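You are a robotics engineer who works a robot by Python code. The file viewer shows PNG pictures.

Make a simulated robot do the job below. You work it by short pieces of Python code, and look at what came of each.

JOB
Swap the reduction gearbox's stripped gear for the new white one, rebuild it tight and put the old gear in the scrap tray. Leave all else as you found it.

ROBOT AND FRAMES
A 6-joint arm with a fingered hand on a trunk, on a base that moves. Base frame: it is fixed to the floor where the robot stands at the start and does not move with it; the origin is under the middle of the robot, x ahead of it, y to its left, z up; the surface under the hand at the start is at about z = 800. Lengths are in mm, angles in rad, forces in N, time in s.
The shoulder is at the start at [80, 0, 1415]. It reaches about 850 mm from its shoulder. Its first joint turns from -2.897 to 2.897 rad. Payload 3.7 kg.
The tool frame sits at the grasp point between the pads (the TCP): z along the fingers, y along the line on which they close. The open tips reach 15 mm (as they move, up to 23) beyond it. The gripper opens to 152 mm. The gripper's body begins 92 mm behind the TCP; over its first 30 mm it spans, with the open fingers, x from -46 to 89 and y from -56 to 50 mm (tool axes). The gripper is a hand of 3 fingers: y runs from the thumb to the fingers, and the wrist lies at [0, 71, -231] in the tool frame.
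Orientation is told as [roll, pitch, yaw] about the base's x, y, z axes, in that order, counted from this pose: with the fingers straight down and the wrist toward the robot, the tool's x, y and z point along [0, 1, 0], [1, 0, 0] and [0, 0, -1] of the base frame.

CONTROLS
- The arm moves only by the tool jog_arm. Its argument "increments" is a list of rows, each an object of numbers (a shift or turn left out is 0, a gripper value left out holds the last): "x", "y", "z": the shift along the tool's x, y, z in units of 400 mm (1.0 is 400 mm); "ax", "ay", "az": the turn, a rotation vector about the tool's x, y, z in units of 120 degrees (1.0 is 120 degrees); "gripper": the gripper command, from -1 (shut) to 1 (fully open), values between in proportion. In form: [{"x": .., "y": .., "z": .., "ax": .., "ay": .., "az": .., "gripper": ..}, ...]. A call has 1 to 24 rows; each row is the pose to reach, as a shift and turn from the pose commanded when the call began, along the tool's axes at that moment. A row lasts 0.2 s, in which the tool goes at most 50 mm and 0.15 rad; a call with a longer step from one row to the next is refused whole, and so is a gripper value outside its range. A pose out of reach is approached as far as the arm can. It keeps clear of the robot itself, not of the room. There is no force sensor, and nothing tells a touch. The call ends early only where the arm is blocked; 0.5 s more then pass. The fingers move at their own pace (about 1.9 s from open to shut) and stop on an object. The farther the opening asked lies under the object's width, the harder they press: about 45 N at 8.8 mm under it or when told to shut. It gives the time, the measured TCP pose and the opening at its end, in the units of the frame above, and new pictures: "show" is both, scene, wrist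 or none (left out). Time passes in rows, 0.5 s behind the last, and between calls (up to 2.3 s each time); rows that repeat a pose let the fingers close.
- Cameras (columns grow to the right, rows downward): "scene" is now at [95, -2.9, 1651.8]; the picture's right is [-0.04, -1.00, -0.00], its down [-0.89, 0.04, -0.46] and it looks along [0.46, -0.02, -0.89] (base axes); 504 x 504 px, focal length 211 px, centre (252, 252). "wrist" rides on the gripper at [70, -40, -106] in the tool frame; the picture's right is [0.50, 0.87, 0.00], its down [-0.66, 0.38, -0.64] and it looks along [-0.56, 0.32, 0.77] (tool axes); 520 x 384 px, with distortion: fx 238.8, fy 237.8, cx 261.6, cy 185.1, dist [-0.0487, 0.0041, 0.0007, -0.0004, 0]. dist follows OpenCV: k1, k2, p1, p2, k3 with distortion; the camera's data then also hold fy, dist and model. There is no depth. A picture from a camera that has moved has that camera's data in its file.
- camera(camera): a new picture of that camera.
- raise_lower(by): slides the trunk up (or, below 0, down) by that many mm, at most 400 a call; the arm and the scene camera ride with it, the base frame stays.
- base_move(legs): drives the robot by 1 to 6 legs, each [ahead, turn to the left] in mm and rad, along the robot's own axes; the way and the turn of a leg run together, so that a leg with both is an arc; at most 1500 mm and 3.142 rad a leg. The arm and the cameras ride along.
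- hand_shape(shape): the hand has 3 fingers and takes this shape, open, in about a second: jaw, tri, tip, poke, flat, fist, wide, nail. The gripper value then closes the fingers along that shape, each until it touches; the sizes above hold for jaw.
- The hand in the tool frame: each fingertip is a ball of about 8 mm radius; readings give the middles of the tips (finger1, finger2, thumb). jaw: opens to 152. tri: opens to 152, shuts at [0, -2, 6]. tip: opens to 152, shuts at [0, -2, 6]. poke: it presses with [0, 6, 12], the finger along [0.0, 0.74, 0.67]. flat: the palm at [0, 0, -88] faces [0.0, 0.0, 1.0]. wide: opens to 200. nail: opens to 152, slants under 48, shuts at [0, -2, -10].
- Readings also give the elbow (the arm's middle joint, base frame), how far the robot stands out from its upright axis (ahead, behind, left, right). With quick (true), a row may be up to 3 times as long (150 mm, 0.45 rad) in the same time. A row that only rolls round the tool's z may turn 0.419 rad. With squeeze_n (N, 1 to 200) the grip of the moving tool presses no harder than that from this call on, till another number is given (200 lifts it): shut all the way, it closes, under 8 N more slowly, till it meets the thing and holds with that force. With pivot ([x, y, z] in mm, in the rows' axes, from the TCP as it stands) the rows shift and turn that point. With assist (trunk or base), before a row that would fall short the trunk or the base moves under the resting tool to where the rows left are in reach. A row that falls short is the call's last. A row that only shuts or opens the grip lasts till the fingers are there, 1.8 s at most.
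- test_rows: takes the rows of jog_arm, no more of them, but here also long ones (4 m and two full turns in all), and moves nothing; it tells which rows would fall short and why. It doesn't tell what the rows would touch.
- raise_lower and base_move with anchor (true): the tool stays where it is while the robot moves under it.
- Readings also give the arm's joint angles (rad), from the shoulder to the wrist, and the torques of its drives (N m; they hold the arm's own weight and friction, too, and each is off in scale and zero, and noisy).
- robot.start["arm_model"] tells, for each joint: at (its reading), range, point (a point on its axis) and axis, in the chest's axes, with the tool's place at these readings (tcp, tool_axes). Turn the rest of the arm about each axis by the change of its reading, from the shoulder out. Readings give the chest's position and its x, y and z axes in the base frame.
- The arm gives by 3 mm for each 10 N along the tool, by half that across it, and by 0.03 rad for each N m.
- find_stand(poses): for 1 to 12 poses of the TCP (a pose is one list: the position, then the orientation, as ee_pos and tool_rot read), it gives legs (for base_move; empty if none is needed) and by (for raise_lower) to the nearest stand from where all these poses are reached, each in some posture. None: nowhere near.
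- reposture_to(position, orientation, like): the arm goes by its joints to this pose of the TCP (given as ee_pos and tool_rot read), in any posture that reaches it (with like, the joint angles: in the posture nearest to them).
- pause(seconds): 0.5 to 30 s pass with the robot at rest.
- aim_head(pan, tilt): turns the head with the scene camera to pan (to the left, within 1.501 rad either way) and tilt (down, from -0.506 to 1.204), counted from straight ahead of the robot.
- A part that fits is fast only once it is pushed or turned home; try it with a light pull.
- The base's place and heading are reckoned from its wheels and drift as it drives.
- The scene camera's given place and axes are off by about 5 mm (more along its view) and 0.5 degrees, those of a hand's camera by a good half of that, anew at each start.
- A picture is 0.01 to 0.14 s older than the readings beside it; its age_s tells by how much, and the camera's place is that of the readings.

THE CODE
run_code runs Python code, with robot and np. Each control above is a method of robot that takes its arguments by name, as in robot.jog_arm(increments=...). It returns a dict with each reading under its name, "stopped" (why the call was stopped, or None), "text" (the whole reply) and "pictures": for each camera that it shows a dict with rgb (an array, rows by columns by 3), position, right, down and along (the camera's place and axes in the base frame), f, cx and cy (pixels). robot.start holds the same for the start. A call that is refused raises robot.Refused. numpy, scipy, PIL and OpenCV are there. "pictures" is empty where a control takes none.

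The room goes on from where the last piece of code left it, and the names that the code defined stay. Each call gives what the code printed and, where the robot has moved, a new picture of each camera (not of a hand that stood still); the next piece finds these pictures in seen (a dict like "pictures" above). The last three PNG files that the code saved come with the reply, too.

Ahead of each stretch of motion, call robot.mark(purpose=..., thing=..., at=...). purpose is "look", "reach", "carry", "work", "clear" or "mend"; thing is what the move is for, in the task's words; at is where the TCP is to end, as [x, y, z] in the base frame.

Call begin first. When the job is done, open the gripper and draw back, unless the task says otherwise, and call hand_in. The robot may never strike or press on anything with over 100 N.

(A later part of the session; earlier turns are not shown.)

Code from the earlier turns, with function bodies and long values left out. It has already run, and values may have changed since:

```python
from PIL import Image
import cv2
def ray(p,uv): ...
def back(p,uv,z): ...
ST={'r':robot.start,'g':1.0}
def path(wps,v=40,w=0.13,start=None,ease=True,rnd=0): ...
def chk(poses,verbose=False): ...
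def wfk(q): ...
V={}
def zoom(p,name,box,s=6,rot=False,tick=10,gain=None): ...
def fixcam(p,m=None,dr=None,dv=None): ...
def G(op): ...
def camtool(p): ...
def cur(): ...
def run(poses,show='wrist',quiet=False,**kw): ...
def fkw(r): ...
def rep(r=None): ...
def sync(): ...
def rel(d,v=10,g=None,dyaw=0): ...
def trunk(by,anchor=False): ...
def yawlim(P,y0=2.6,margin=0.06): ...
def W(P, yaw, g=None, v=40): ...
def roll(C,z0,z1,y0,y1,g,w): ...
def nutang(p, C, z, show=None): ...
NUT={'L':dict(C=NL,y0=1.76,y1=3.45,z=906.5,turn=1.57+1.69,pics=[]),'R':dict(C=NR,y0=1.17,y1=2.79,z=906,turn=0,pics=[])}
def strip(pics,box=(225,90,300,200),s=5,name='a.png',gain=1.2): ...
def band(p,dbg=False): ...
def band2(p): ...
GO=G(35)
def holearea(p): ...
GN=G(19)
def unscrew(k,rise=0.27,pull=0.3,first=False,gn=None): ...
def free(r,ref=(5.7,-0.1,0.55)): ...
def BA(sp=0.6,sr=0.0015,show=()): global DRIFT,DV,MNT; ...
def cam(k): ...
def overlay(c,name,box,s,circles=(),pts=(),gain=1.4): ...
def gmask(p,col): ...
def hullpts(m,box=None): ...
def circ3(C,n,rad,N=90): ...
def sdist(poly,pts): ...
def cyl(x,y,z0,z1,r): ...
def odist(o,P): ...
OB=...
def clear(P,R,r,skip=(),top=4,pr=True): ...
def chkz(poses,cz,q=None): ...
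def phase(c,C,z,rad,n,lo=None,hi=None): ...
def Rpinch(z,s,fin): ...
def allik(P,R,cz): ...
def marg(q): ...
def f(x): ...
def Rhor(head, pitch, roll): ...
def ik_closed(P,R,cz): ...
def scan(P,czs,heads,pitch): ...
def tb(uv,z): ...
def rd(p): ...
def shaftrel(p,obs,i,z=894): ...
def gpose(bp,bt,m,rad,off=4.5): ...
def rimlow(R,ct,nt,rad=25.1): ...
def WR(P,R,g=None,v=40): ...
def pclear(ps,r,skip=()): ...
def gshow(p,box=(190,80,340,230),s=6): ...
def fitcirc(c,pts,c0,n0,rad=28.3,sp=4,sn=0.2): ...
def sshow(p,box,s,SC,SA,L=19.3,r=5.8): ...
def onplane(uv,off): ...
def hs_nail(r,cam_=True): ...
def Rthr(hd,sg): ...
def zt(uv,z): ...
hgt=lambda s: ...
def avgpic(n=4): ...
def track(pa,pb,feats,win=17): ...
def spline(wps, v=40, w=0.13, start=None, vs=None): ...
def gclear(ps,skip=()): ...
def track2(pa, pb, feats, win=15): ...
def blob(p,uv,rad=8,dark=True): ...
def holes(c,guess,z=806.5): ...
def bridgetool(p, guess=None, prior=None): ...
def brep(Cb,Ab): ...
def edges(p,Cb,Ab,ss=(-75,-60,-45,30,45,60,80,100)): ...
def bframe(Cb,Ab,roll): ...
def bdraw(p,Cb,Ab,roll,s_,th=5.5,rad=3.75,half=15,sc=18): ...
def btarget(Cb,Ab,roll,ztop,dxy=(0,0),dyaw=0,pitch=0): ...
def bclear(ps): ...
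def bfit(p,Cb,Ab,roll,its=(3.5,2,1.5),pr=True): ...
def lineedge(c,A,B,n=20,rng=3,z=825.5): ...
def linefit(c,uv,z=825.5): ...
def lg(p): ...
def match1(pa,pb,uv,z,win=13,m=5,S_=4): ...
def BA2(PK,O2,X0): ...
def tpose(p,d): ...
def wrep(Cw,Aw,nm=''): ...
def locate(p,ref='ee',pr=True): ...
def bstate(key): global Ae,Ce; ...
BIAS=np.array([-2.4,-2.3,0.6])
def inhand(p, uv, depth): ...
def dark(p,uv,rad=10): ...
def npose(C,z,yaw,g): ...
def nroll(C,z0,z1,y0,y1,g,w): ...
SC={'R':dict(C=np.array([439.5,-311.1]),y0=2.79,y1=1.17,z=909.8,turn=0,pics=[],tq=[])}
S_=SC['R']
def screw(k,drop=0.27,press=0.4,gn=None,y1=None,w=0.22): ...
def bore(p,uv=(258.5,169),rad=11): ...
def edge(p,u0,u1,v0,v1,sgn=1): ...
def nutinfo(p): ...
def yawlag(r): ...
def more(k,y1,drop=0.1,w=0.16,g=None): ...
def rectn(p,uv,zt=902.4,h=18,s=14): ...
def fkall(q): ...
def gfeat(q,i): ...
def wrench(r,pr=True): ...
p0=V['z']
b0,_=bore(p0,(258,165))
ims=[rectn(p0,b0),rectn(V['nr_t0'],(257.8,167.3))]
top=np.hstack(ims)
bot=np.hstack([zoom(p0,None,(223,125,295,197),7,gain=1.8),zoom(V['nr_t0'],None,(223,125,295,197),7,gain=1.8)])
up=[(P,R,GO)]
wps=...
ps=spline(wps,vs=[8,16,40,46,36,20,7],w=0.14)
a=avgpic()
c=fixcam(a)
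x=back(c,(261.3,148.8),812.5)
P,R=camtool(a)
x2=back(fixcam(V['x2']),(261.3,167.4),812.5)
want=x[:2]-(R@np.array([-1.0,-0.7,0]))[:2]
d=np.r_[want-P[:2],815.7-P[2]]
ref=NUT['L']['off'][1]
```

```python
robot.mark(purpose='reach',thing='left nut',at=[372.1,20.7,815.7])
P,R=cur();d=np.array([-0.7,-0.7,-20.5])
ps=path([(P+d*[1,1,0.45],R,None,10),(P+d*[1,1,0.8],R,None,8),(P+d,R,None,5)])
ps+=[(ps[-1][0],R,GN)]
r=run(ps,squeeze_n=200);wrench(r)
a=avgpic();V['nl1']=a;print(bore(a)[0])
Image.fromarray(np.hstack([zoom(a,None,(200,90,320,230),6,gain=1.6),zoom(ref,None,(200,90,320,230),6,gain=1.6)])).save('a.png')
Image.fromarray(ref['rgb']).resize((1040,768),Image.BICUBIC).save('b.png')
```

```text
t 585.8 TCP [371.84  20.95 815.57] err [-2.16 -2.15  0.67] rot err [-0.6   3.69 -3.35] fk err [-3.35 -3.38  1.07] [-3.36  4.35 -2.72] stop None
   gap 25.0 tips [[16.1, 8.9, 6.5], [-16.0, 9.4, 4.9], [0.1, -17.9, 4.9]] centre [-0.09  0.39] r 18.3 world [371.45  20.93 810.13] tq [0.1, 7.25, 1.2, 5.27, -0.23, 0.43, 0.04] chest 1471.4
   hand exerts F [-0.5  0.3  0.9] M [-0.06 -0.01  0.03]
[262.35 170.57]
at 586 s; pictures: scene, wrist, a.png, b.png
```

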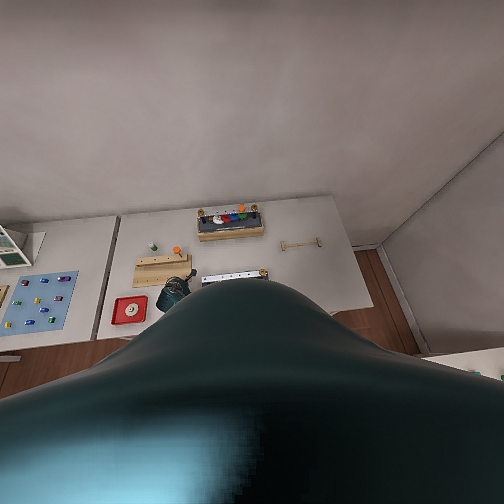

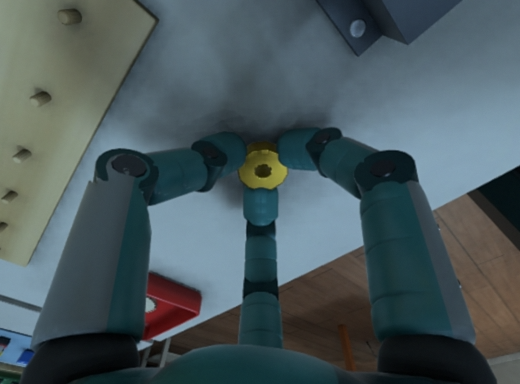

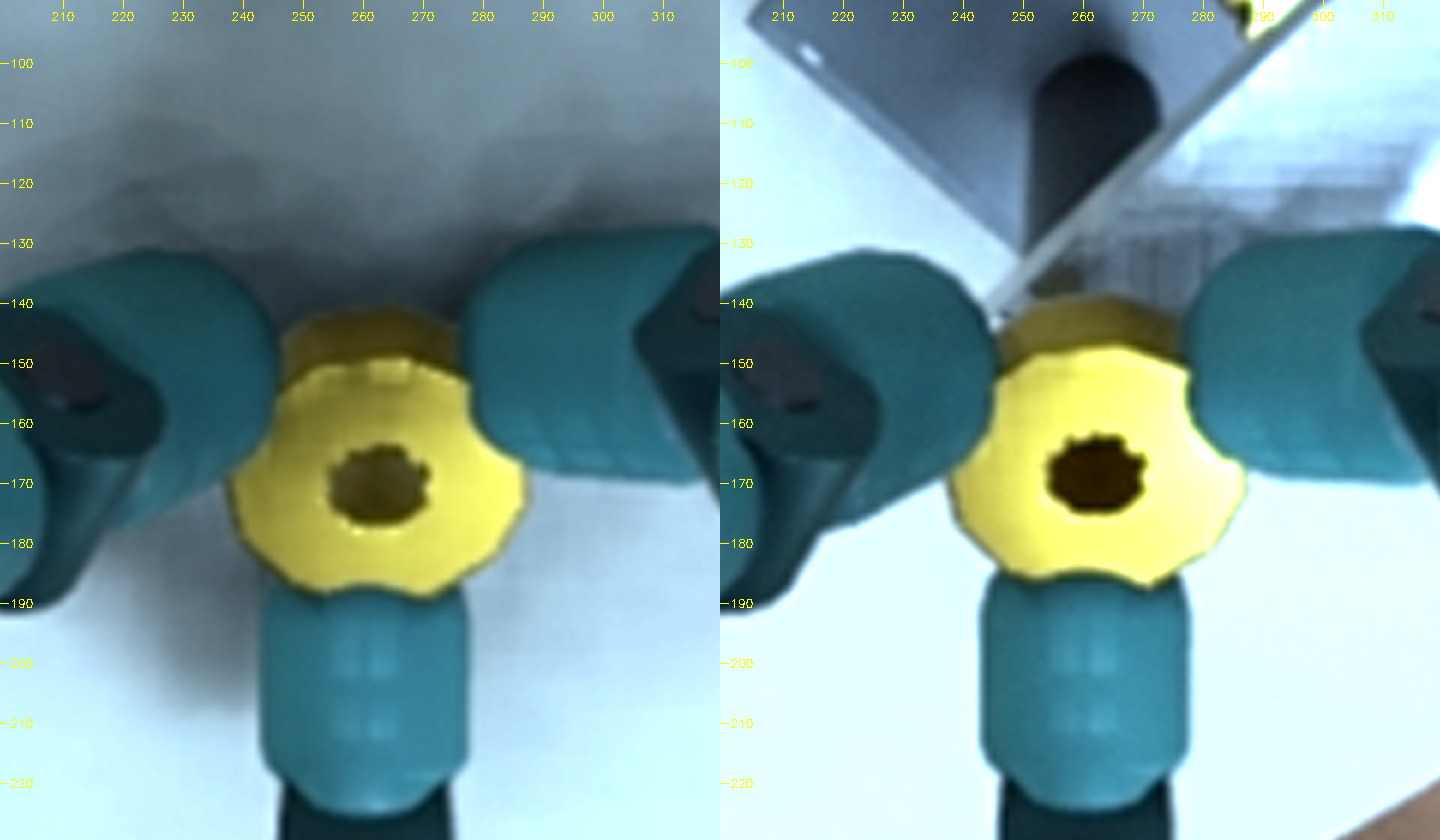

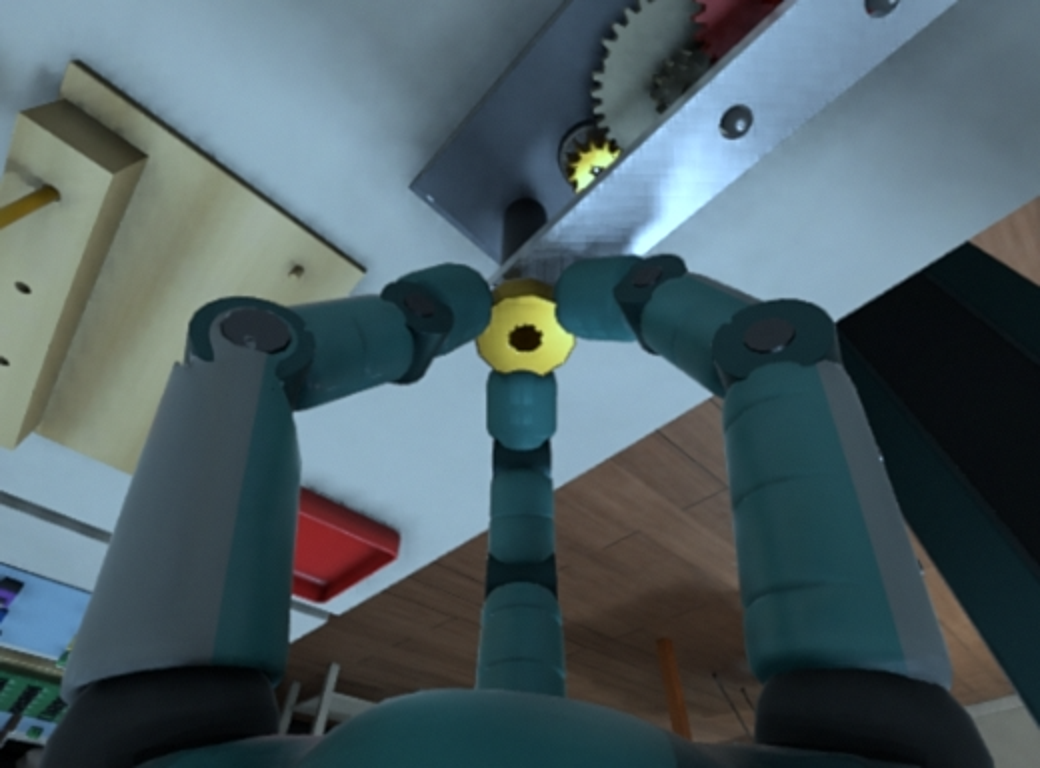

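```python
robot.mark(purpose='carry',thing='left nut',at=[424.7,-76.4,921])
P0=cur()[0]+BIAS
wps=[W([P0[0],P0[1],835],3.45,None,14),W([P0[0]+6,P0[1]-11,895],3.45,None,30),W([398,-27,932],3.45,None,30),W([420.5,-68.5,930],3.45,None,14),W([424.7,-76.4,921],3.45,None,6)]
ps=spline(wps,vs=[8,16,32,30,14,5])
print(len(ps),chk(ps)[:2],pclear(ps,19,skip=('nutL','table')))
r=run(ps,squeeze_n=200)
a=avgpic();V['nl2']=a
FL=[((206,93.5),825.5),((215,99),825.5),((38,30.5),805.7),((73,78),831),((148,135),808),((183,135),805.7),((262,100),825.5),((11,144),831),((198,268),812)]
Pn,Rn,c_,dbg=track2(ref,a,FL);print(Pn,dbg)
X=[]
for i in (12,13,14,15,16):
    p=NUT['L']['pics'][i];Pn_,Rn_,c2,dbg=track2(ref,p,FL);uv=bore(p,(261,168))[0];x=Pn_+Rn_@inhand(p,uv,3.3);print(i,Pn_,uv,x,min(dbg[0]));X.append(x)
uv=bore(a,(261,169))[0];now=Pn+Rn@inhand(a,uv,3.3);print('now',uv,now,now+Rn@[0,0,12])
im1=zoom(a,None,(200,90,320,230),6,gain=1.3);im2=zoom(ref,None,(200,90,320,230),6,gain=1.3)
Image.fromarray(np.hstack([im1,im2])).save('a.png')
```

```text
11 ([], np.float64(0.11)) (10, (12.7, 'studL', 'f10.0.0'))
t 588.5 TCP [425.53 -76.05 921.77] err [-1.57 -1.95  1.37] rot err [ 0.59  5.13 -3.44] fk err [-2.57 -2.35  1.12] [-0.52  4.7  -2.47] stop None
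   gap 25.0 tips [[16.1, 8.9, 6.5], [-15.6, 8.9, 4.5], [-0.2, -16.4, 3.4]] centre [0.25 1.21] r 17.6 world [424.44 -76.63 916.97] tq [0.06, 5.92, 1.18, 5.63, -0.16, 0.7, 0.06] chest 1471.4
[424.32 -75.93 921.21] ([0.99, 0.98, 1.0, 1.0, 0.99, 0.99, 0.99, 1.0, 1.0], [[-0.0, -0.2], [-0.2, -0.2], [-0.2, 0.1], [0.5, -0.2], [-0.0, 0.2], [-0.1, 0.1], [0.3, 0.3], [0.1, 0.0], [-0.1, -0.1]])
12 [423.62 -73.66 909.2 ] [262.82 166.4 ] [423.26 -75.39 905.91] 0.99
13 [421.5  -75.56 909.41] [257.6  165.87] [423.29 -75.43 906.09] 0.83
14 [423.23 -76.41 909.41] [258.29 169.05] [423.22 -75.11 906.11] 0.99
15 [423.36 -75.29 909.96] [260.15 167.99] [423.2  -75.21 906.66] 0.99
16 [424.51 -74.9  911.27] [262.15 168.77] [423.2  -75.28 907.98] 1.0
now [262.73 170.57] [421.88 -75.69 917.91] [421.84 -75.64 905.92]
at 588 s; pictures: scene, wrist, a.png
```

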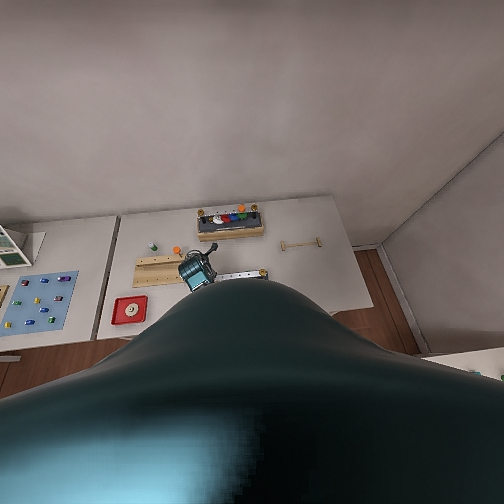

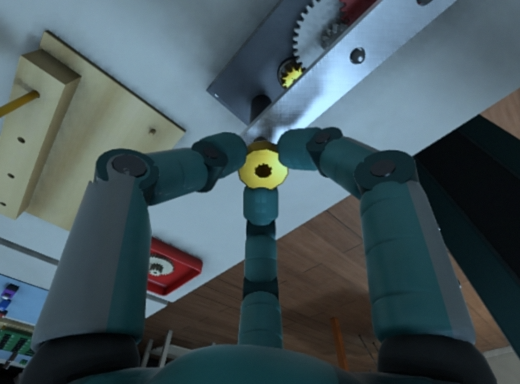

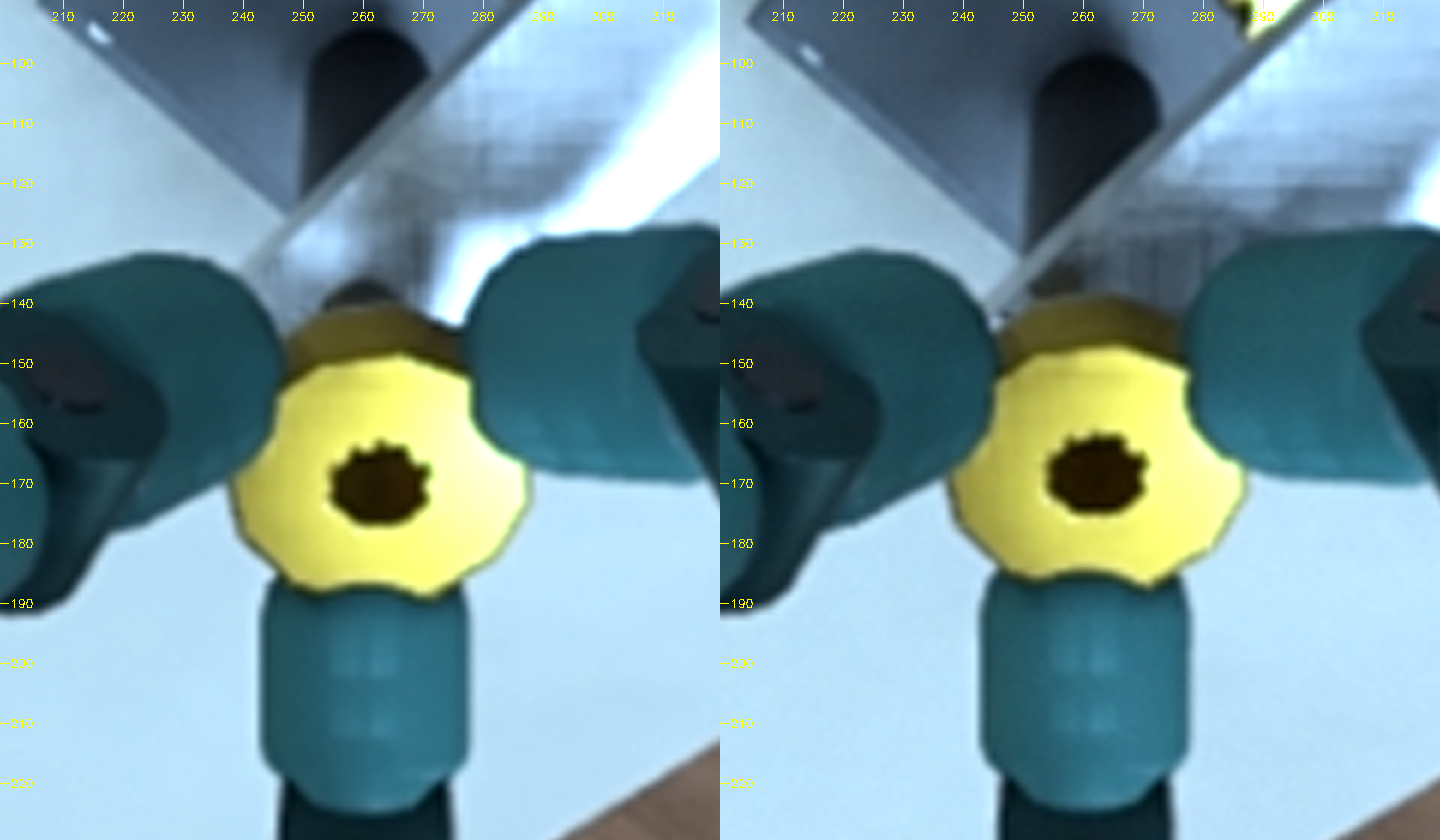

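```python
robot.mark(purpose='carry',thing='left nut',at=[425.9,-76.1,909.6])
P,R=cur();d=np.array([1.25,0.35,0])
ps=path([(P+d+[0,0,-4],R,None,4.5),(P+d+[0,0,-8],R,None,4),(P+d+[0,0,-11.4],R,None,2)])
r=run(ps,squeeze_n=200);wrench(r)
a=avgpic();V['nl3']=a
Pn,Rn,c_,dbg=track2(ref,a,FL);uv=bore(a,(261,169))[0];now=Pn+Rn@inhand(a,uv,3.3);print(Pn,uv,now,cur()[0]+BIAS,inhand(a,uv,3.3))
im1=zoom(a,None,(200,90,320,230),6,gain=1.3);im2=zoom(NUT['L']['pics'][15],None,(200,90,320,230),6,gain=1.3)
Image.fromarray(np.hstack([im1,im2])).save('a.png')
```

```text
t 589.8 TCP [426.41 -76.43 909.15] err [-1.94 -2.68  0.15] rot err [-2.7   5.64 -3.81] fk err [-3.32 -3.72  0.61] [-3.98  6.71 -4.05] stop None
   gap 25.1 tips [[16.4, 8.8, 4.5], [-15.6, 8.9, 4.5], [-0.2, -16.4, 3.4]] centre [0.38 1.29] r 17.7 world [425.28 -77.17 905.02] tq [0.44, 7.33, 1.31, 6.84, -0.56, 0.85, 0.01] chest 1471.3
   hand exerts F [ 1.8  1.1 -1.3] M [-0.44 -0.13 -0.25]
[425.08 -75.33 910.1 ] [262.6  170.93] [422.51 -74.88 906.81] [425.95 -76.05 909.6 ] [-1.21  2.31  3.3 ]
at 590 s; pictures: scene, wrist, a.png
```

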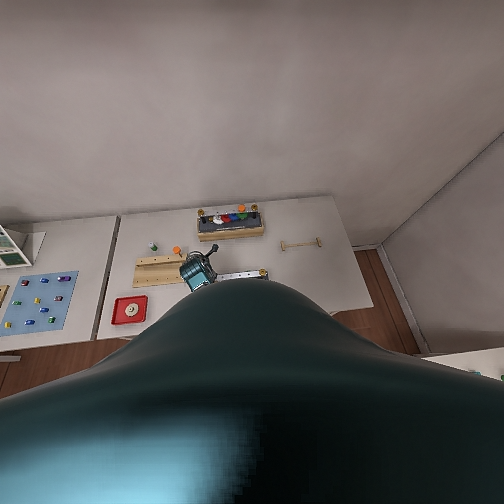

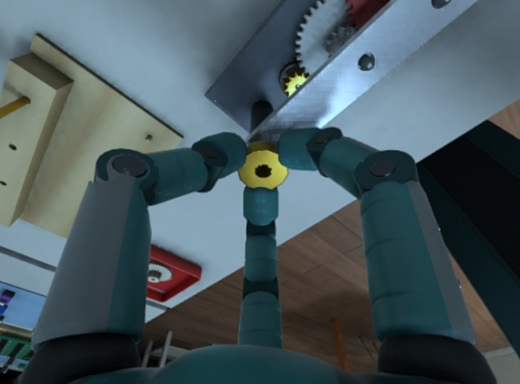

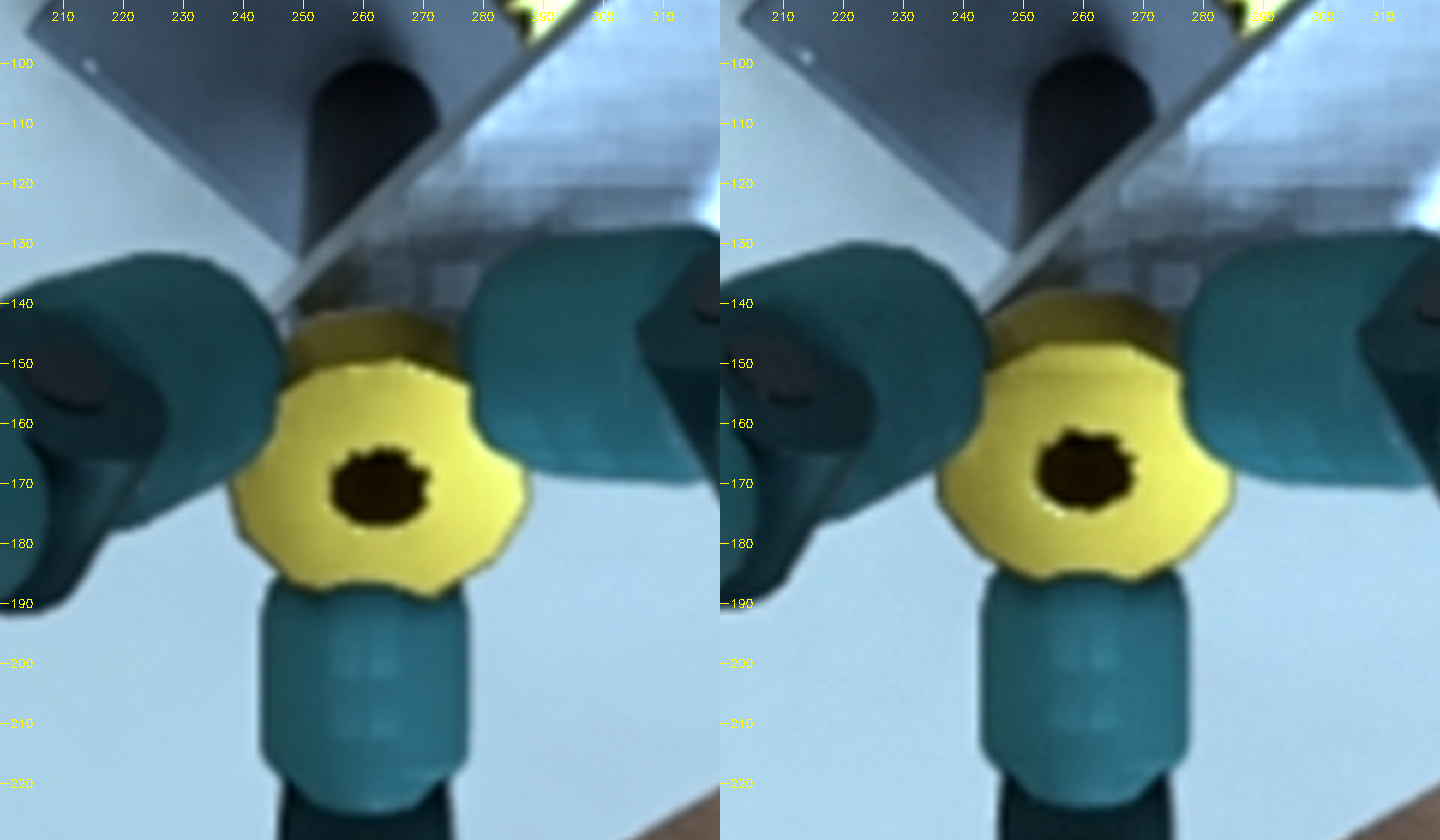

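```python
SC['L']=dict(C=np.array([424.4,-76.2]),y0=3.45,y1=1.76,z=909.6,turn=0,pics=[],tq=[]);S_=SC['L']
robot.mark(purpose='work',thing='left nut',at=[424.6,-76.4,905.5])
NOFF=np.array([-0.4,1.5,0])
ps=nroll(S_['C'],909.3,908.2,3.45,1.76,GN,0.22);print(chk(ps)[:2])
r=run(ps,squeeze_n=200);wrench(r);S_['turn']+=1.69;S_['pics'].append(ST['pic'])
a=avgpic();V['nl4']=a
Image.fromarray(np.hstack([zoom(a,None,(200,90,320,230),6,gain=1.6),zoom(V['s'],None,(200,90,320,230),6,gain=1.6)])).save('a.png')
print(cur()[0]+BIAS)
```

```text
([], np.float64(0.28))
t 591.9 TCP [425.9  -77.97 908.46] err [-0.79 -2.53  0.86] rot err [-2.72  7.1  -4.58] fk err [-2.5  -3.19  1.52] [-3.53  9.29 -3.51] stop None
   gap 25.1 tips [[16.4, 8.8, 4.5], [-15.6, 8.9, 4.5], [-0.2, -16.4, 3.4]] centre [0.38 1.29] r 17.7 world [425.27 -76.78 904.33] tq [0.55, 9.14, 0.97, 4.54, -0.25, -0.23, 0.05] chest 1471.4
   hand exerts F [ 0.7 -0.  -1.1] M [-0.06  0.15 -0.03]
[424.29 -77.75 908.2 ]
at 592 s; pictures: scene, wrist, a.png
```

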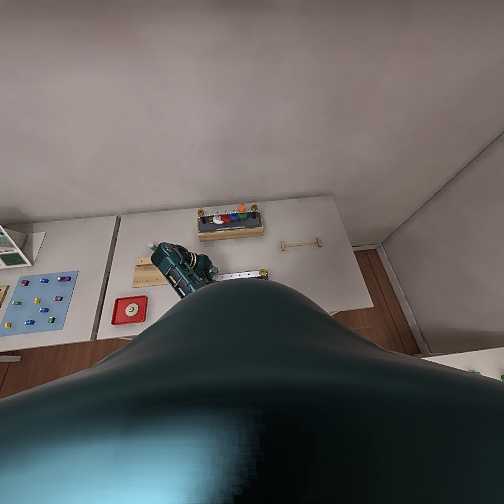

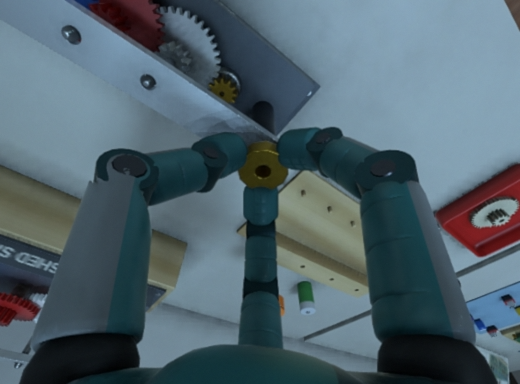

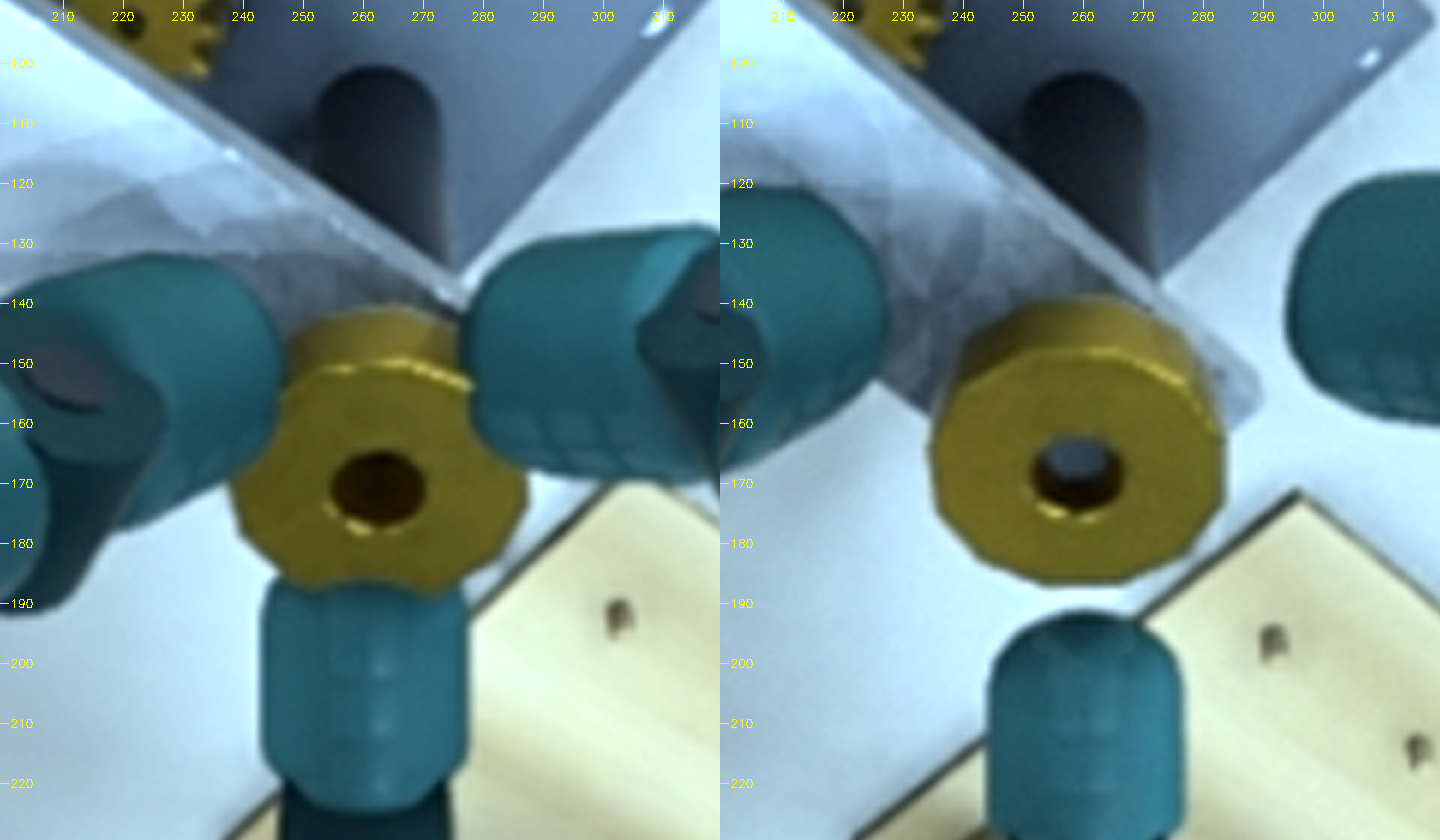

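```python
refL=V['s'];XL=back(fixcam(refL),bore(refL,(259,168.5))[0],902.4);print(XL)
FS=[((318,92),825.5),((260,102.5),825.5),((296,171),805.7),((292,196),808),((316,214),808),((308,99),825.5)]
def nutz(p):
    Pn,Rn,c_,dbg=track2(refL,p,FS);uv=bore(p,(260,169))[0];d=ray(c_,uv);o=c_['position']
    t=((XL-o)[:2]@d[:2])/(d[:2]@d[:2]);x=o+t*d;print('   nut top',round(x[2],2),'side',np.linalg.norm((x-XL)[:2]).round(2),'TCP',Pn,uv,min(dbg[0]));return x[2]
nutz(a)
NOFF=np.array([-0.4,0.2,0]);S_['z']=908.7
for i in range(3):
    r=screw('L',drop=0.33,press=0.3);wrench(r);nutz(avgpic())
```

```text
[426.32 -76.41 902.4 ]
   nut top 906.62 side 0.56 TCP [426.59 -78.81 908.94] [262.67 170.8 ] 0.02
t 597.0 TCP [425.74 -78.59 908.07] err [-0.7  -4.42  0.6 ] rot err [-7.51 -0.26 -7.27] fk err [-1.75 -4.3  -0.28] [-8.98  0.54 -7.  ] stop None
   gap 26.7 tips [[17.0, 9.6, 4.7], [-15.2, 8.9, 4.7], [-0.6, -15.7, 4.4]] centre [1.06 1.92] r 17.7 world [424.37 -76.92 903.46] tq [-0.15, 10.5, 1.09, 5.26, 0.09, -0.43, -0.05] chest 1470.3
   turns 0.54 z 908.37
   hand exerts F [-0.5  1.8  2.3] M [-0.06  0.26 -0.09]
   nut top 906.27 side 0.43 TCP [427.19 -78.73 907.51] [263.57 171.24] 0.03
t 601.4 TCP [425.63 -78.41 907.6 ] err [-0.81 -4.24  0.46] rot err [-9.7   2.36 -3.02] fk err [-1.29 -4.07  0.09] [-9.96  1.93 -2.8 ] stop None
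   gap 27.2 tips [[15.7, 9.8, 4.5], [-15.2, 8.9, 4.7], [-0.6, -15.7, 4.4]] centre [0.48 1.57] r 17.3 world [424.87 -76.98 903.06] tq [-0.52, 9.94, 1.18, 5.74, 0.12, -0.43, -0.01] chest 1470.3
   turns 0.81 z 908.04
   hand exerts F [-2.3  1.6  3.3] M [ 0.1  -0.14 -0.01]
   nut top 906.22 side 0.3 TCP [426.89 -78.76 907.56] [263.46 171.51] 0.09
t 605.9 TCP [425.02 -78.19 907.25] err [-1.43 -4.02  0.44] rot err [-10.05   3.87  -9.97] fk err [-1.15 -3.84  0.71] [-10.29   1.35  -9.74] stop None
   gap 25.1 tips [[16.3, 8.6, 5.0], [-16.1, 8.5, 4.8], [0.1, -17.5, 4.5]] centre [0.12 0.56] r 18.1 world [424.79 -77.69 902.48] tq [-0.77, 10.36, 1.02, 5.07, 0.04, -0.5, 0.0] chest 1470.3
   turns 1.08 z 907.71
   hand exerts F [-1.5  2.8  1.9] M [-0.38  0.01 -0.1 ]
   nut top 905.85 side 0.48 TCP [426.7  -78.73 907.28] [262.89 171.59] 0.16
at 606 s; pictures: scene, wrist
```

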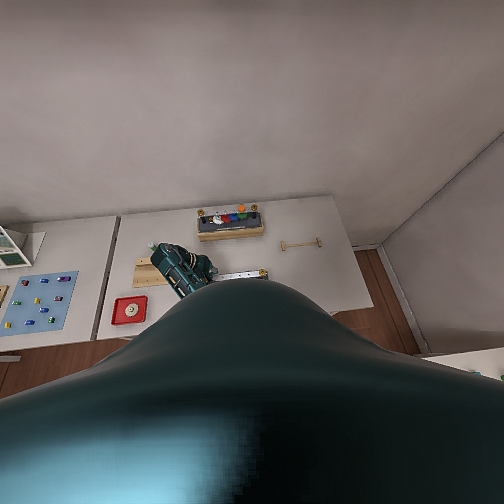

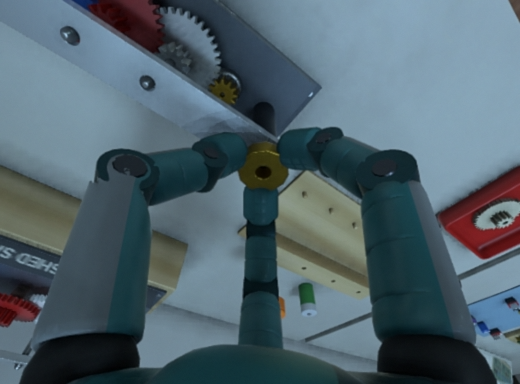

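```python
FS=FS[:2]+FS[3:]
for i in range(11):
    r=screw('L',drop=0.22,press=0.15);w_=wrench(r);zt=nutz(avgpic())
    if w_[5]<-0.35 or yawlag(r)>5 or zt<902.9: print('near seat');break
a=avgpic()
Image.fromarray(np.hstack([zoom(a,None,(200,90,320,230),6,gain=1.6),zoom(V['s'],None,(200,90,320,230),6,gain=1.6)])).save('a.png')
```

```text
t 611.0 TCP [426.78 -76.94 906.02] err [ 0.33 -2.77 -0.72] rot err [-4.63 -3.66 -6.95] fk err [-1.67 -4.02 -0.5 ] [-6.02 -1.78 -6.08] stop None
   gap 26.1 tips [[16.6, 9.7, 4.8], [-15.2, 8.7, 4.2], [0.2, -17.6, 4.6]] centre [0.97 0.51] r 18.1 world [425.76 -76.62 901.48] tq [-0.21, 10.26, 1.02, 5.21, 0.12, -0.52, -0.08] chest 1470.3
   turns 1.34 z 907.49
   hand exerts F [-1.   1.7  2.4] M [-0.06  0.23 -0.09]
   nut top 905.03 side 0.35 TCP [426.99 -78.2  906.45] [262.73 170.73] 0.94
t 616.0 TCP [426.73 -78.35 906.92] err [ 0.28 -4.18  0.4 ] rot err [-8.01 -0.21 -3.92] fk err [-2.24 -4.7  -0.11] [-9.11  1.42 -3.63] stop None
   gap 24.9 tips [[16.6, 9.7, 4.8], [-16.0, 8.5, 4.7], [-0.1, -16.0, 4.4]] centre [0.57 1.84] r 17.9 world [425.84 -76.67 902.28] tq [-0.81, 9.77, 1.41, 4.96, 0.31, -0.64, -0.08] chest 1470.3
   turns 1.61 z 907.27
   hand exerts F [-2.4  2.7  1.7] M [-0.22  0.07 -0.12]
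   nut top 905.08 side 0.39 TCP [427.09 -78.87 906.93] [263.73 170.83] 0.94
t 620.9 TCP [425.94 -77.09 906.31] err [-0.51 -2.92  0.01] rot err [-5.44 -0.55 -3.31] fk err [-1.91 -3.21 -0.11] [-5.47 -1.19 -0.57] stop None
   gap 25.3 tips [[15.6, 9.5, 4.6], [-16.0, 8.5, 4.7], [0.3, -17.2, 5.0]] centre [0.06 0.67] r 17.9 world [425.77 -76.46 901.54] tq [-0.6, 9.39, 1.11, 5.38, -0.2, -0.7, -0.13] chest 1470.3
   turns 1.88 z 907.05
   hand exerts F [-3.2  0.8  3.7] M [-0.18 -0.25  0.08]
   nut top 904.43 side 0.47 TCP [426.35 -77.99 906.14] [261.45 170.93] 0.93
t 626.9 TCP [424.72 -77.18 906.9 ] err [-1.73 -3.01  0.82] rot err [-3.81  0.4  -0.54] fk err [-1.81 -2.55  1.95] [-2.66 -1.49 -0.41] stop None
   gap 24.5 tips [[15.6, 9.5, 4.6], [-16.0, 8.5, 4.7], [-0.1, -17.7, 5.4]] centre [0.07 0.33] r 18.0 world [424.59 -76.87 902.  ] tq [-0.33, 10.88, 1.23, 6.0, -0.25, 0.15, 0.16] chest 1471.8
   turns 2.15 z 906.83
   hand exerts F [0.3 1.9 2.5] M [-0.05 -0.18  0.1 ]
   nut top 904.46 side 0.46 TCP [425.72 -77.43 906.54] [259.93 170.69] 0.92
t 632.1 TCP [424.9  -77.59 905.85] err [-1.54 -3.42 -0.01] rot err [-3.14  5.32 -2.78] fk err [-3.08 -3.97  1.67] [-4.69  6.44 -2.61] stop None
   gap 25.7 tips [[15.6, 9.5, 4.6], [-16.4, 10.1, 5.6], [-0.2, -17.4, 3.9]] centre [-0.57  0.91] r 18.3 world [425.28 -76.6  901.15] tq [-0.72, 11.86, 1.16, 6.32, -0.3, 0.86, 0.45] chest 1471.8
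   turns 2.42 z 906.61
   hand exerts F [2.3 4.  0.8] M [-0.21 -0.36  0.14]
   nut top 903.91 side 0.37 TCP [425.14 -78.6  906.08] [261.01 172.37] 0.97
t 637.0 TCP [424.38 -78.48 905.53] err [-2.06 -4.31 -0.11] rot err [-3.79 -1.38 -2.52] fk err [-2.23 -4.27  2.25] [-3.21 -3.03 -1.05] stop None
   gap 26.2 tips [[14.4, 9.4, 4.0], [-15.8, 9.7, 5.5], [-0.2, -17.4, 3.9]] centre [-0.79  0.3 ] r 17.7 world [425.12 -78.04 901.07] tq [-1.04, 11.55, 1.23, 6.28, -0.12, 0.13, 0.18] chest 1471.7
   turns 2.69 z 906.39
   hand exerts F [-0.4  3.7  3.6] M [-0.25 -0.26  0.07]
   nut top 903.53 side 0.27 TCP [425.31 -78.8  905.59] [261.7  172.46] 0.96
t 642.1 TCP [425.08 -78.32 906.14] err [-1.36 -4.15  0.72] rot err [-9.16  4.48 -0.3 ] fk err [-3.33 -3.87  1.59] [-8.38  5.21  0.22] stop None
   gap 24.9 tips [[16.3, 8.3, 5.4], [-15.8, 9.7, 5.5], [-0.8, -16.9, 4.6]] centre [-0.1   1.03] r 17.9 world [424.98 -77.33 900.97] tq [-1.65, 11.91, 1.48, 6.03, 0.79, 0.04, 0.04] chest 1471.0
   turns 2.96 z 906.17
   hand exerts F [-1.   6.1  2.7] M [-0.1   0.12 -0.06]
   nut top 903.58 side 0.28 TCP [425.6  -78.97 906.05] [262.25 171.91] 0.96
t 647.0 TCP [427.9  -77.68 906.37] err [ 1.46 -3.5   1.17] rot err [ -7.61  -5.56 -10.45] fk err [-1.38 -3.16  2.1 ] [-9.03 -6.04 -8.88] stop None
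   gap 25.4 tips [[16.7, 10.1, 5.6], [-14.9, 9.3, 4.6], [0.1, -16.5, 5.1]] centre [1.11 1.35] r 17.9 world [426.61 -76.57 901.25] tq [-0.68, 10.16, 0.98, 5.42, 0.47, -0.57, -0.07] chest 1471.1
   turns 3.23 z 905.95
   hand exerts F [-2.2  2.6  2.7] M [ 0.05  0.14 -0.14]
   nut top 903.11 side 0.54 TCP [427.51 -78.61 906.1 ] [263.58 168.83] 0.94
t 652.1 TCP [426.08 -78.43 905.6 ] err [-0.36 -4.26  0.62] rot err [-8.29  1.2  -7.  ] fk err [-1.07 -4.    1.97] [-7.91  0.56 -7.07] stop None
   gap 26.4 tips [[16.7, 10.1, 5.6], [-14.9, 8.4, 4.4], [-0.3, -16.0, 2.8]] centre [1.32 1.53] r 17.6 world [424.52 -77.18 901.32] tq [-0.84, 10.53, 0.82, 5.02, 0.27, -0.7, -0.17] chest 1471.2
   turns 3.5 z 905.73
   hand exerts F [-1.9  3.   2.8] M [-0.32  0.24 -0.11]
   nut top 902.79 side 0.38 TCP [427.39 -78.74 905.96] [263.89 168.94] 0.94
near seat
at 652 s; pictures: scene, wrist, a.png
```

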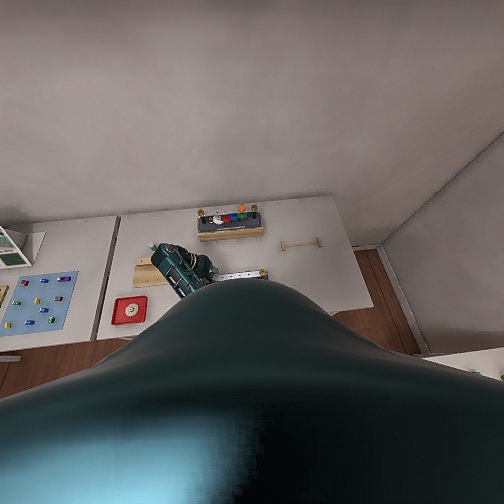

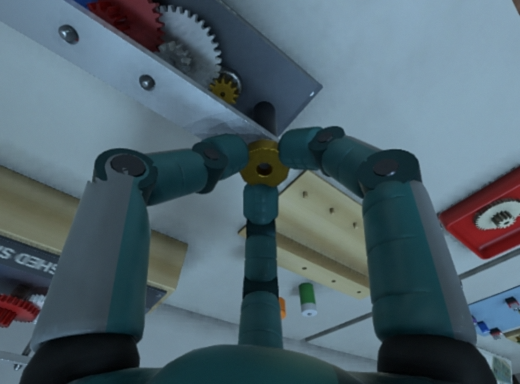

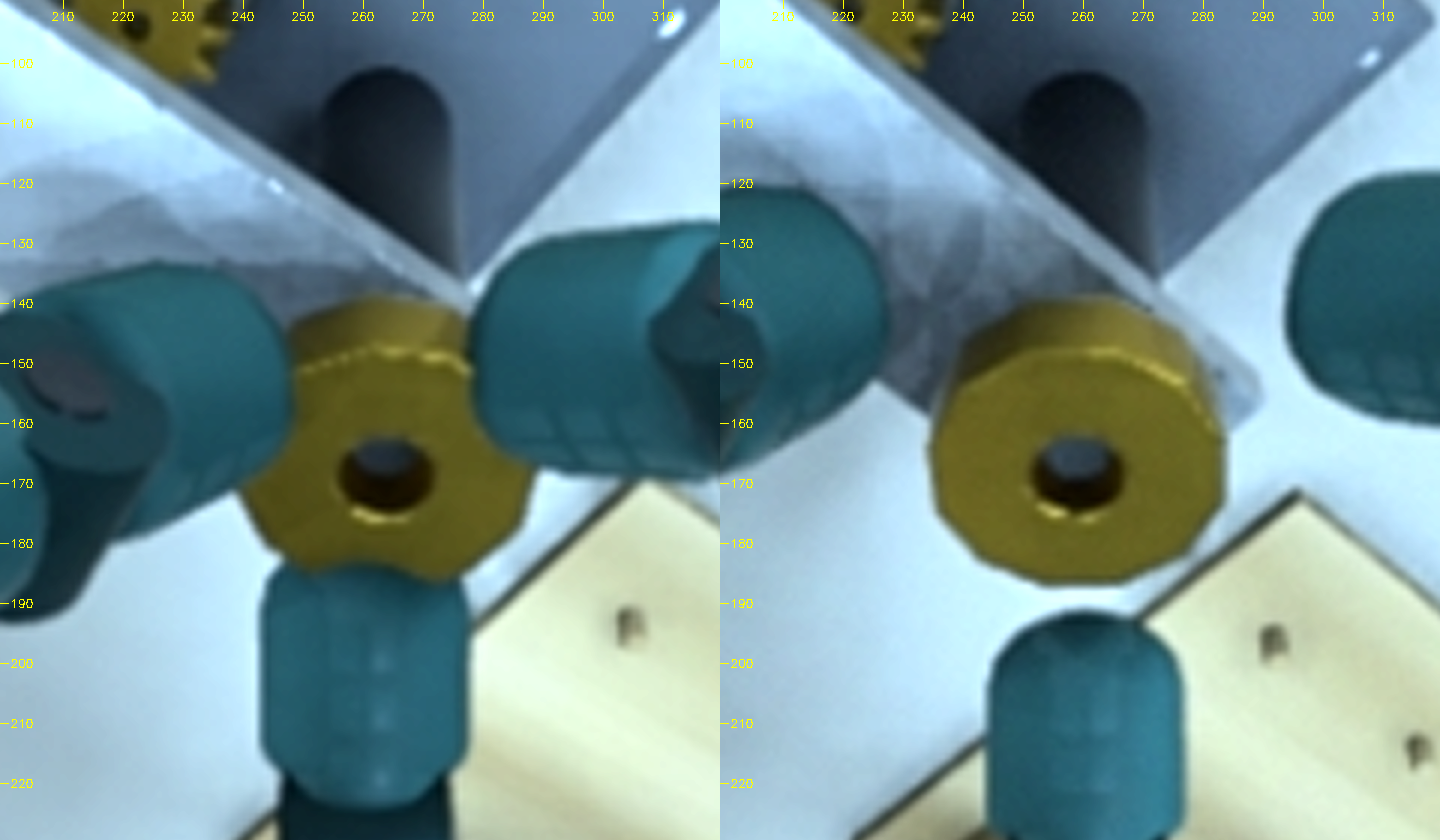

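```python
S_['C']=np.array([424.5,-76.6]);S_['z']=905.4
for i in range(2):
    r=screw('L',drop=0.25,press=0.0);w_=wrench(r);zt=nutz(avgpic())
    if w_[5]<-0.35 or yawlag(r)>5: print('seat');break
a=avgpic();V['nl5']=a
Image.fromarray(np.hstack([zoom(a,None,(200,90,320,230),6,gain=1.6),zoom(V['s'],None,(200,90,320,230),6,gain=1.6)])).save('a.png')
```

```text
t 656.6 TCP [425.1  -77.89 905.18] err [-1.44 -3.32  0.63] rot err [ -8.28   2.9  -11.8 ] fk err [-1.53 -3.11  1.59] [ -8.46   1.63 -11.72] stop None
   gap 25.2 tips [[16.6, 10.3, 5.2], [-16.3, 8.9, 3.2], [0.2, -17.1, 4.5]] centre [0.5  1.33] r 18.4 world [424.37 -76.7  900.87] tq [-1.27, 10.69, 1.26, 5.13, 0.18, -0.3, 0.01] chest 1470.9
   turns 3.77 z 905.15
   hand exerts F [-1.5  4.2  1.5] M [-0.49 -0.05 -0.04]
   nut top 902.49 side 0.36 TCP [426.79 -78.89 905.12] [263.43 170.3 ] 0.94
t 661.6 TCP [425.66 -77.36 904.75] err [-0.89 -2.79  0.45] rot err [-10.89   1.97  -4.94] fk err [-1.26 -3.96  1.24] [-10.76   0.6   -3.78] stop None
   gap 25.1 tips [[17.4, 10.4, 5.2], [-16.3, 8.9, 3.2], [-0.4, -17.0, 4.0]] centre [0.91 1.63] r 18.7 world [424.47 -75.96 900.6 ] tq [-0.53, 10.07, 0.96, 5.41, 0.07, -0.39, -0.01] chest 1470.9
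   turns 4.03 z 904.9
   hand exerts F [-1.6  1.9  2.4] M [-0.07 -0.05 -0.02]
   nut top 902.39 side 0.34 TCP [426.98 -78.7  905.21] [263.43 169.77] 0.94
at 662 s; pictures: scene, wrist, a.png
```

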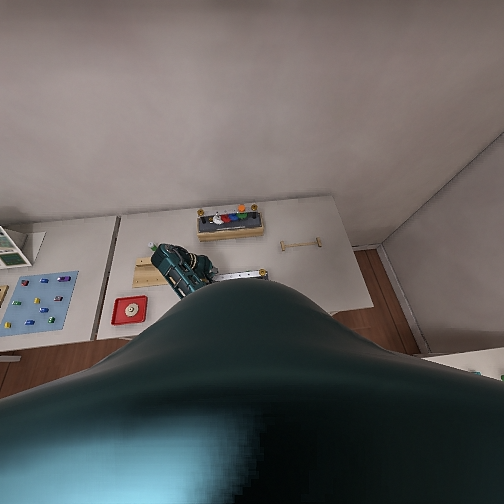

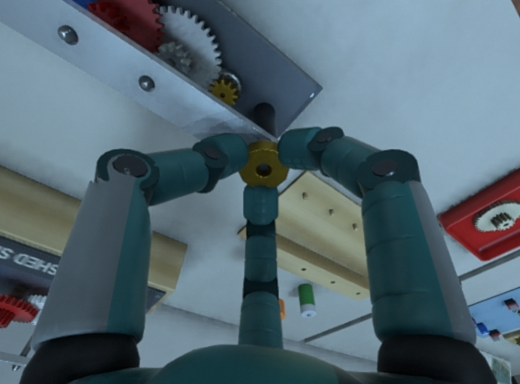

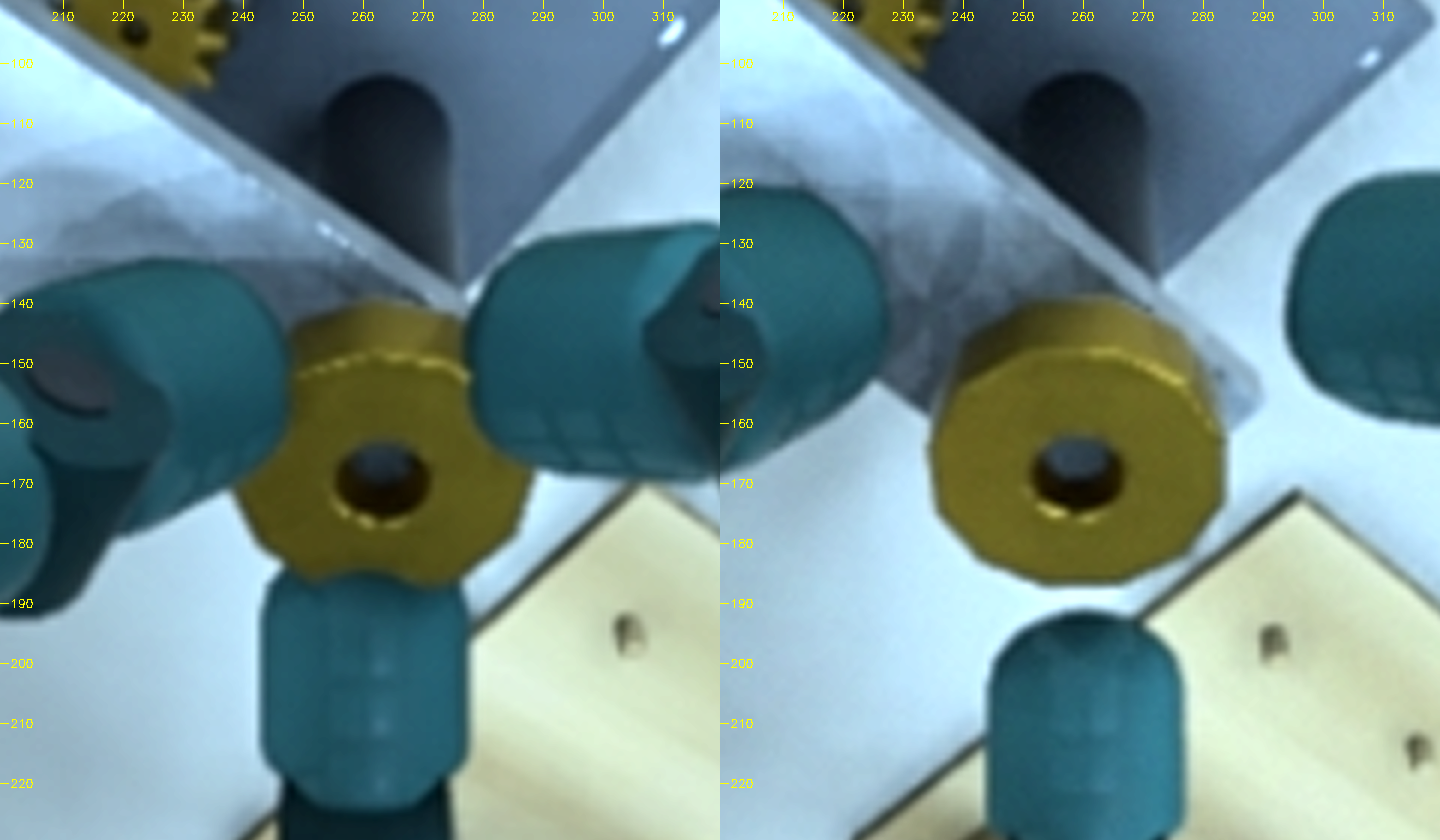

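```python
def studarea(p,uv):
    b,ar=bore(p,uv);S=6;rad=9
    gx,gy=np.meshgrid(np.arange(-rad*S,rad*S+1)/S+b[0],np.arange(-rad*S,rad*S+1)/S+b[1])
    I=cv2.remap(p['rgb'].astype(np.float32),gx.astype(np.float32),gy.astype(np.float32),cv2.INTER_CUBIC)
    pr=I[:,rad*S-2*S:rad*S+2*S+1].mean((1,2));v=gy[:,0]
    i0=np.argmin(np.abs(v-(b[1]-3)));i1=np.argmin(np.abs(v-(b[1]+4)));th=(pr[i0]+pr[i1])/2
    j=i0+np.argmax(pr[i0:i1]<th);return round(v[j]-b[1],2)
print('R init',studarea(V['z'],(259,167.7)),'R 4.13',studarea(SC['R']['pics'][-3],(258,167)),'R end',studarea(V['nr_t0'],(257.8,167.3)),'L init',studarea(V['s'],(259,168.5)),'L now',studarea(a,(263.4,169.8)))
S_['z']=904.7
r=screw('L',drop=0.15,press=0.0,y1=2.6,w=0.21);w_=wrench(r);a=avgpic();V['nl6']=a
ims=[zoom(a,None,(200,90,320,230),6,gain=1.6)]
if w_[5]>-0.3 and yawlag(r)<3:
    r=more('L',1.76,drop=0.15,w=0.21);wrench(r);a=avgpic();V['nl7']=a;nutz(a);print(studarea(a,(263,170)));ims.append(zoom(a,None,(200,90,320,230),6,gain=1.6))
Image.fromarray(np.hstack(ims)).save('a.png')
```

```text
R init 0.5 R 4.13 0.67 R end 0.5 L init 0.5 L now -0.5
t 666.1 TCP [427.2  -77.11 904.4 ] err [ 0.33 -2.37  0.45] rot err [-7.68  1.73 -9.68] fk err [-0.95 -2.06  2.14] [-7.4  -0.42 -8.69] stop None
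   gap 26.6 tips [[17.4, 10.4, 5.2], [-15.0, 8.4, 4.1], [0.6, -16.8, 4.3]] centre [1.7  1.31] r 18.1 world [425.2  -77.9  899.87] tq [-0.63, 7.4, 1.35, 6.04, -0.25, -0.33, -0.02] chest 1471.3
   turns 4.17 z 904.55
   hand exerts F [-4.2  1.   4.8] M [-0.15 -0.13 -0.11]
t 667.6 TCP [426.27 -78.73 904.68] err [-0.27 -4.16  0.88] rot err [-9.31  0.95 -2.08] fk err [-0.67 -3.54  1.06] [-10.75   0.86  -1.18] stop None
   gap 26.6 tips [[17.4, 10.4, 5.2], [-15.0, 8.4, 4.1], [-0.5, -16.0, 3.3]] centre [1.67 1.8 ] r 17.9 world [424.3  -77.31 900.47] tq [-0.45, 10.13, 1.1, 5.27, 0.16, -0.63, 0.0] chest 1470.5
   turns 4.3 lag -1.1793305632376154
   hand exerts F [-1.9  2.1  2.7] M [-0.1   0.07 -0.17]
   nut top 902.16 side 0.54 TCP [427.75 -78.97 904.6 ] [264.34 169.57] 0.95
-0.17
at 668 s; pictures: scene, wrist, a.png
```

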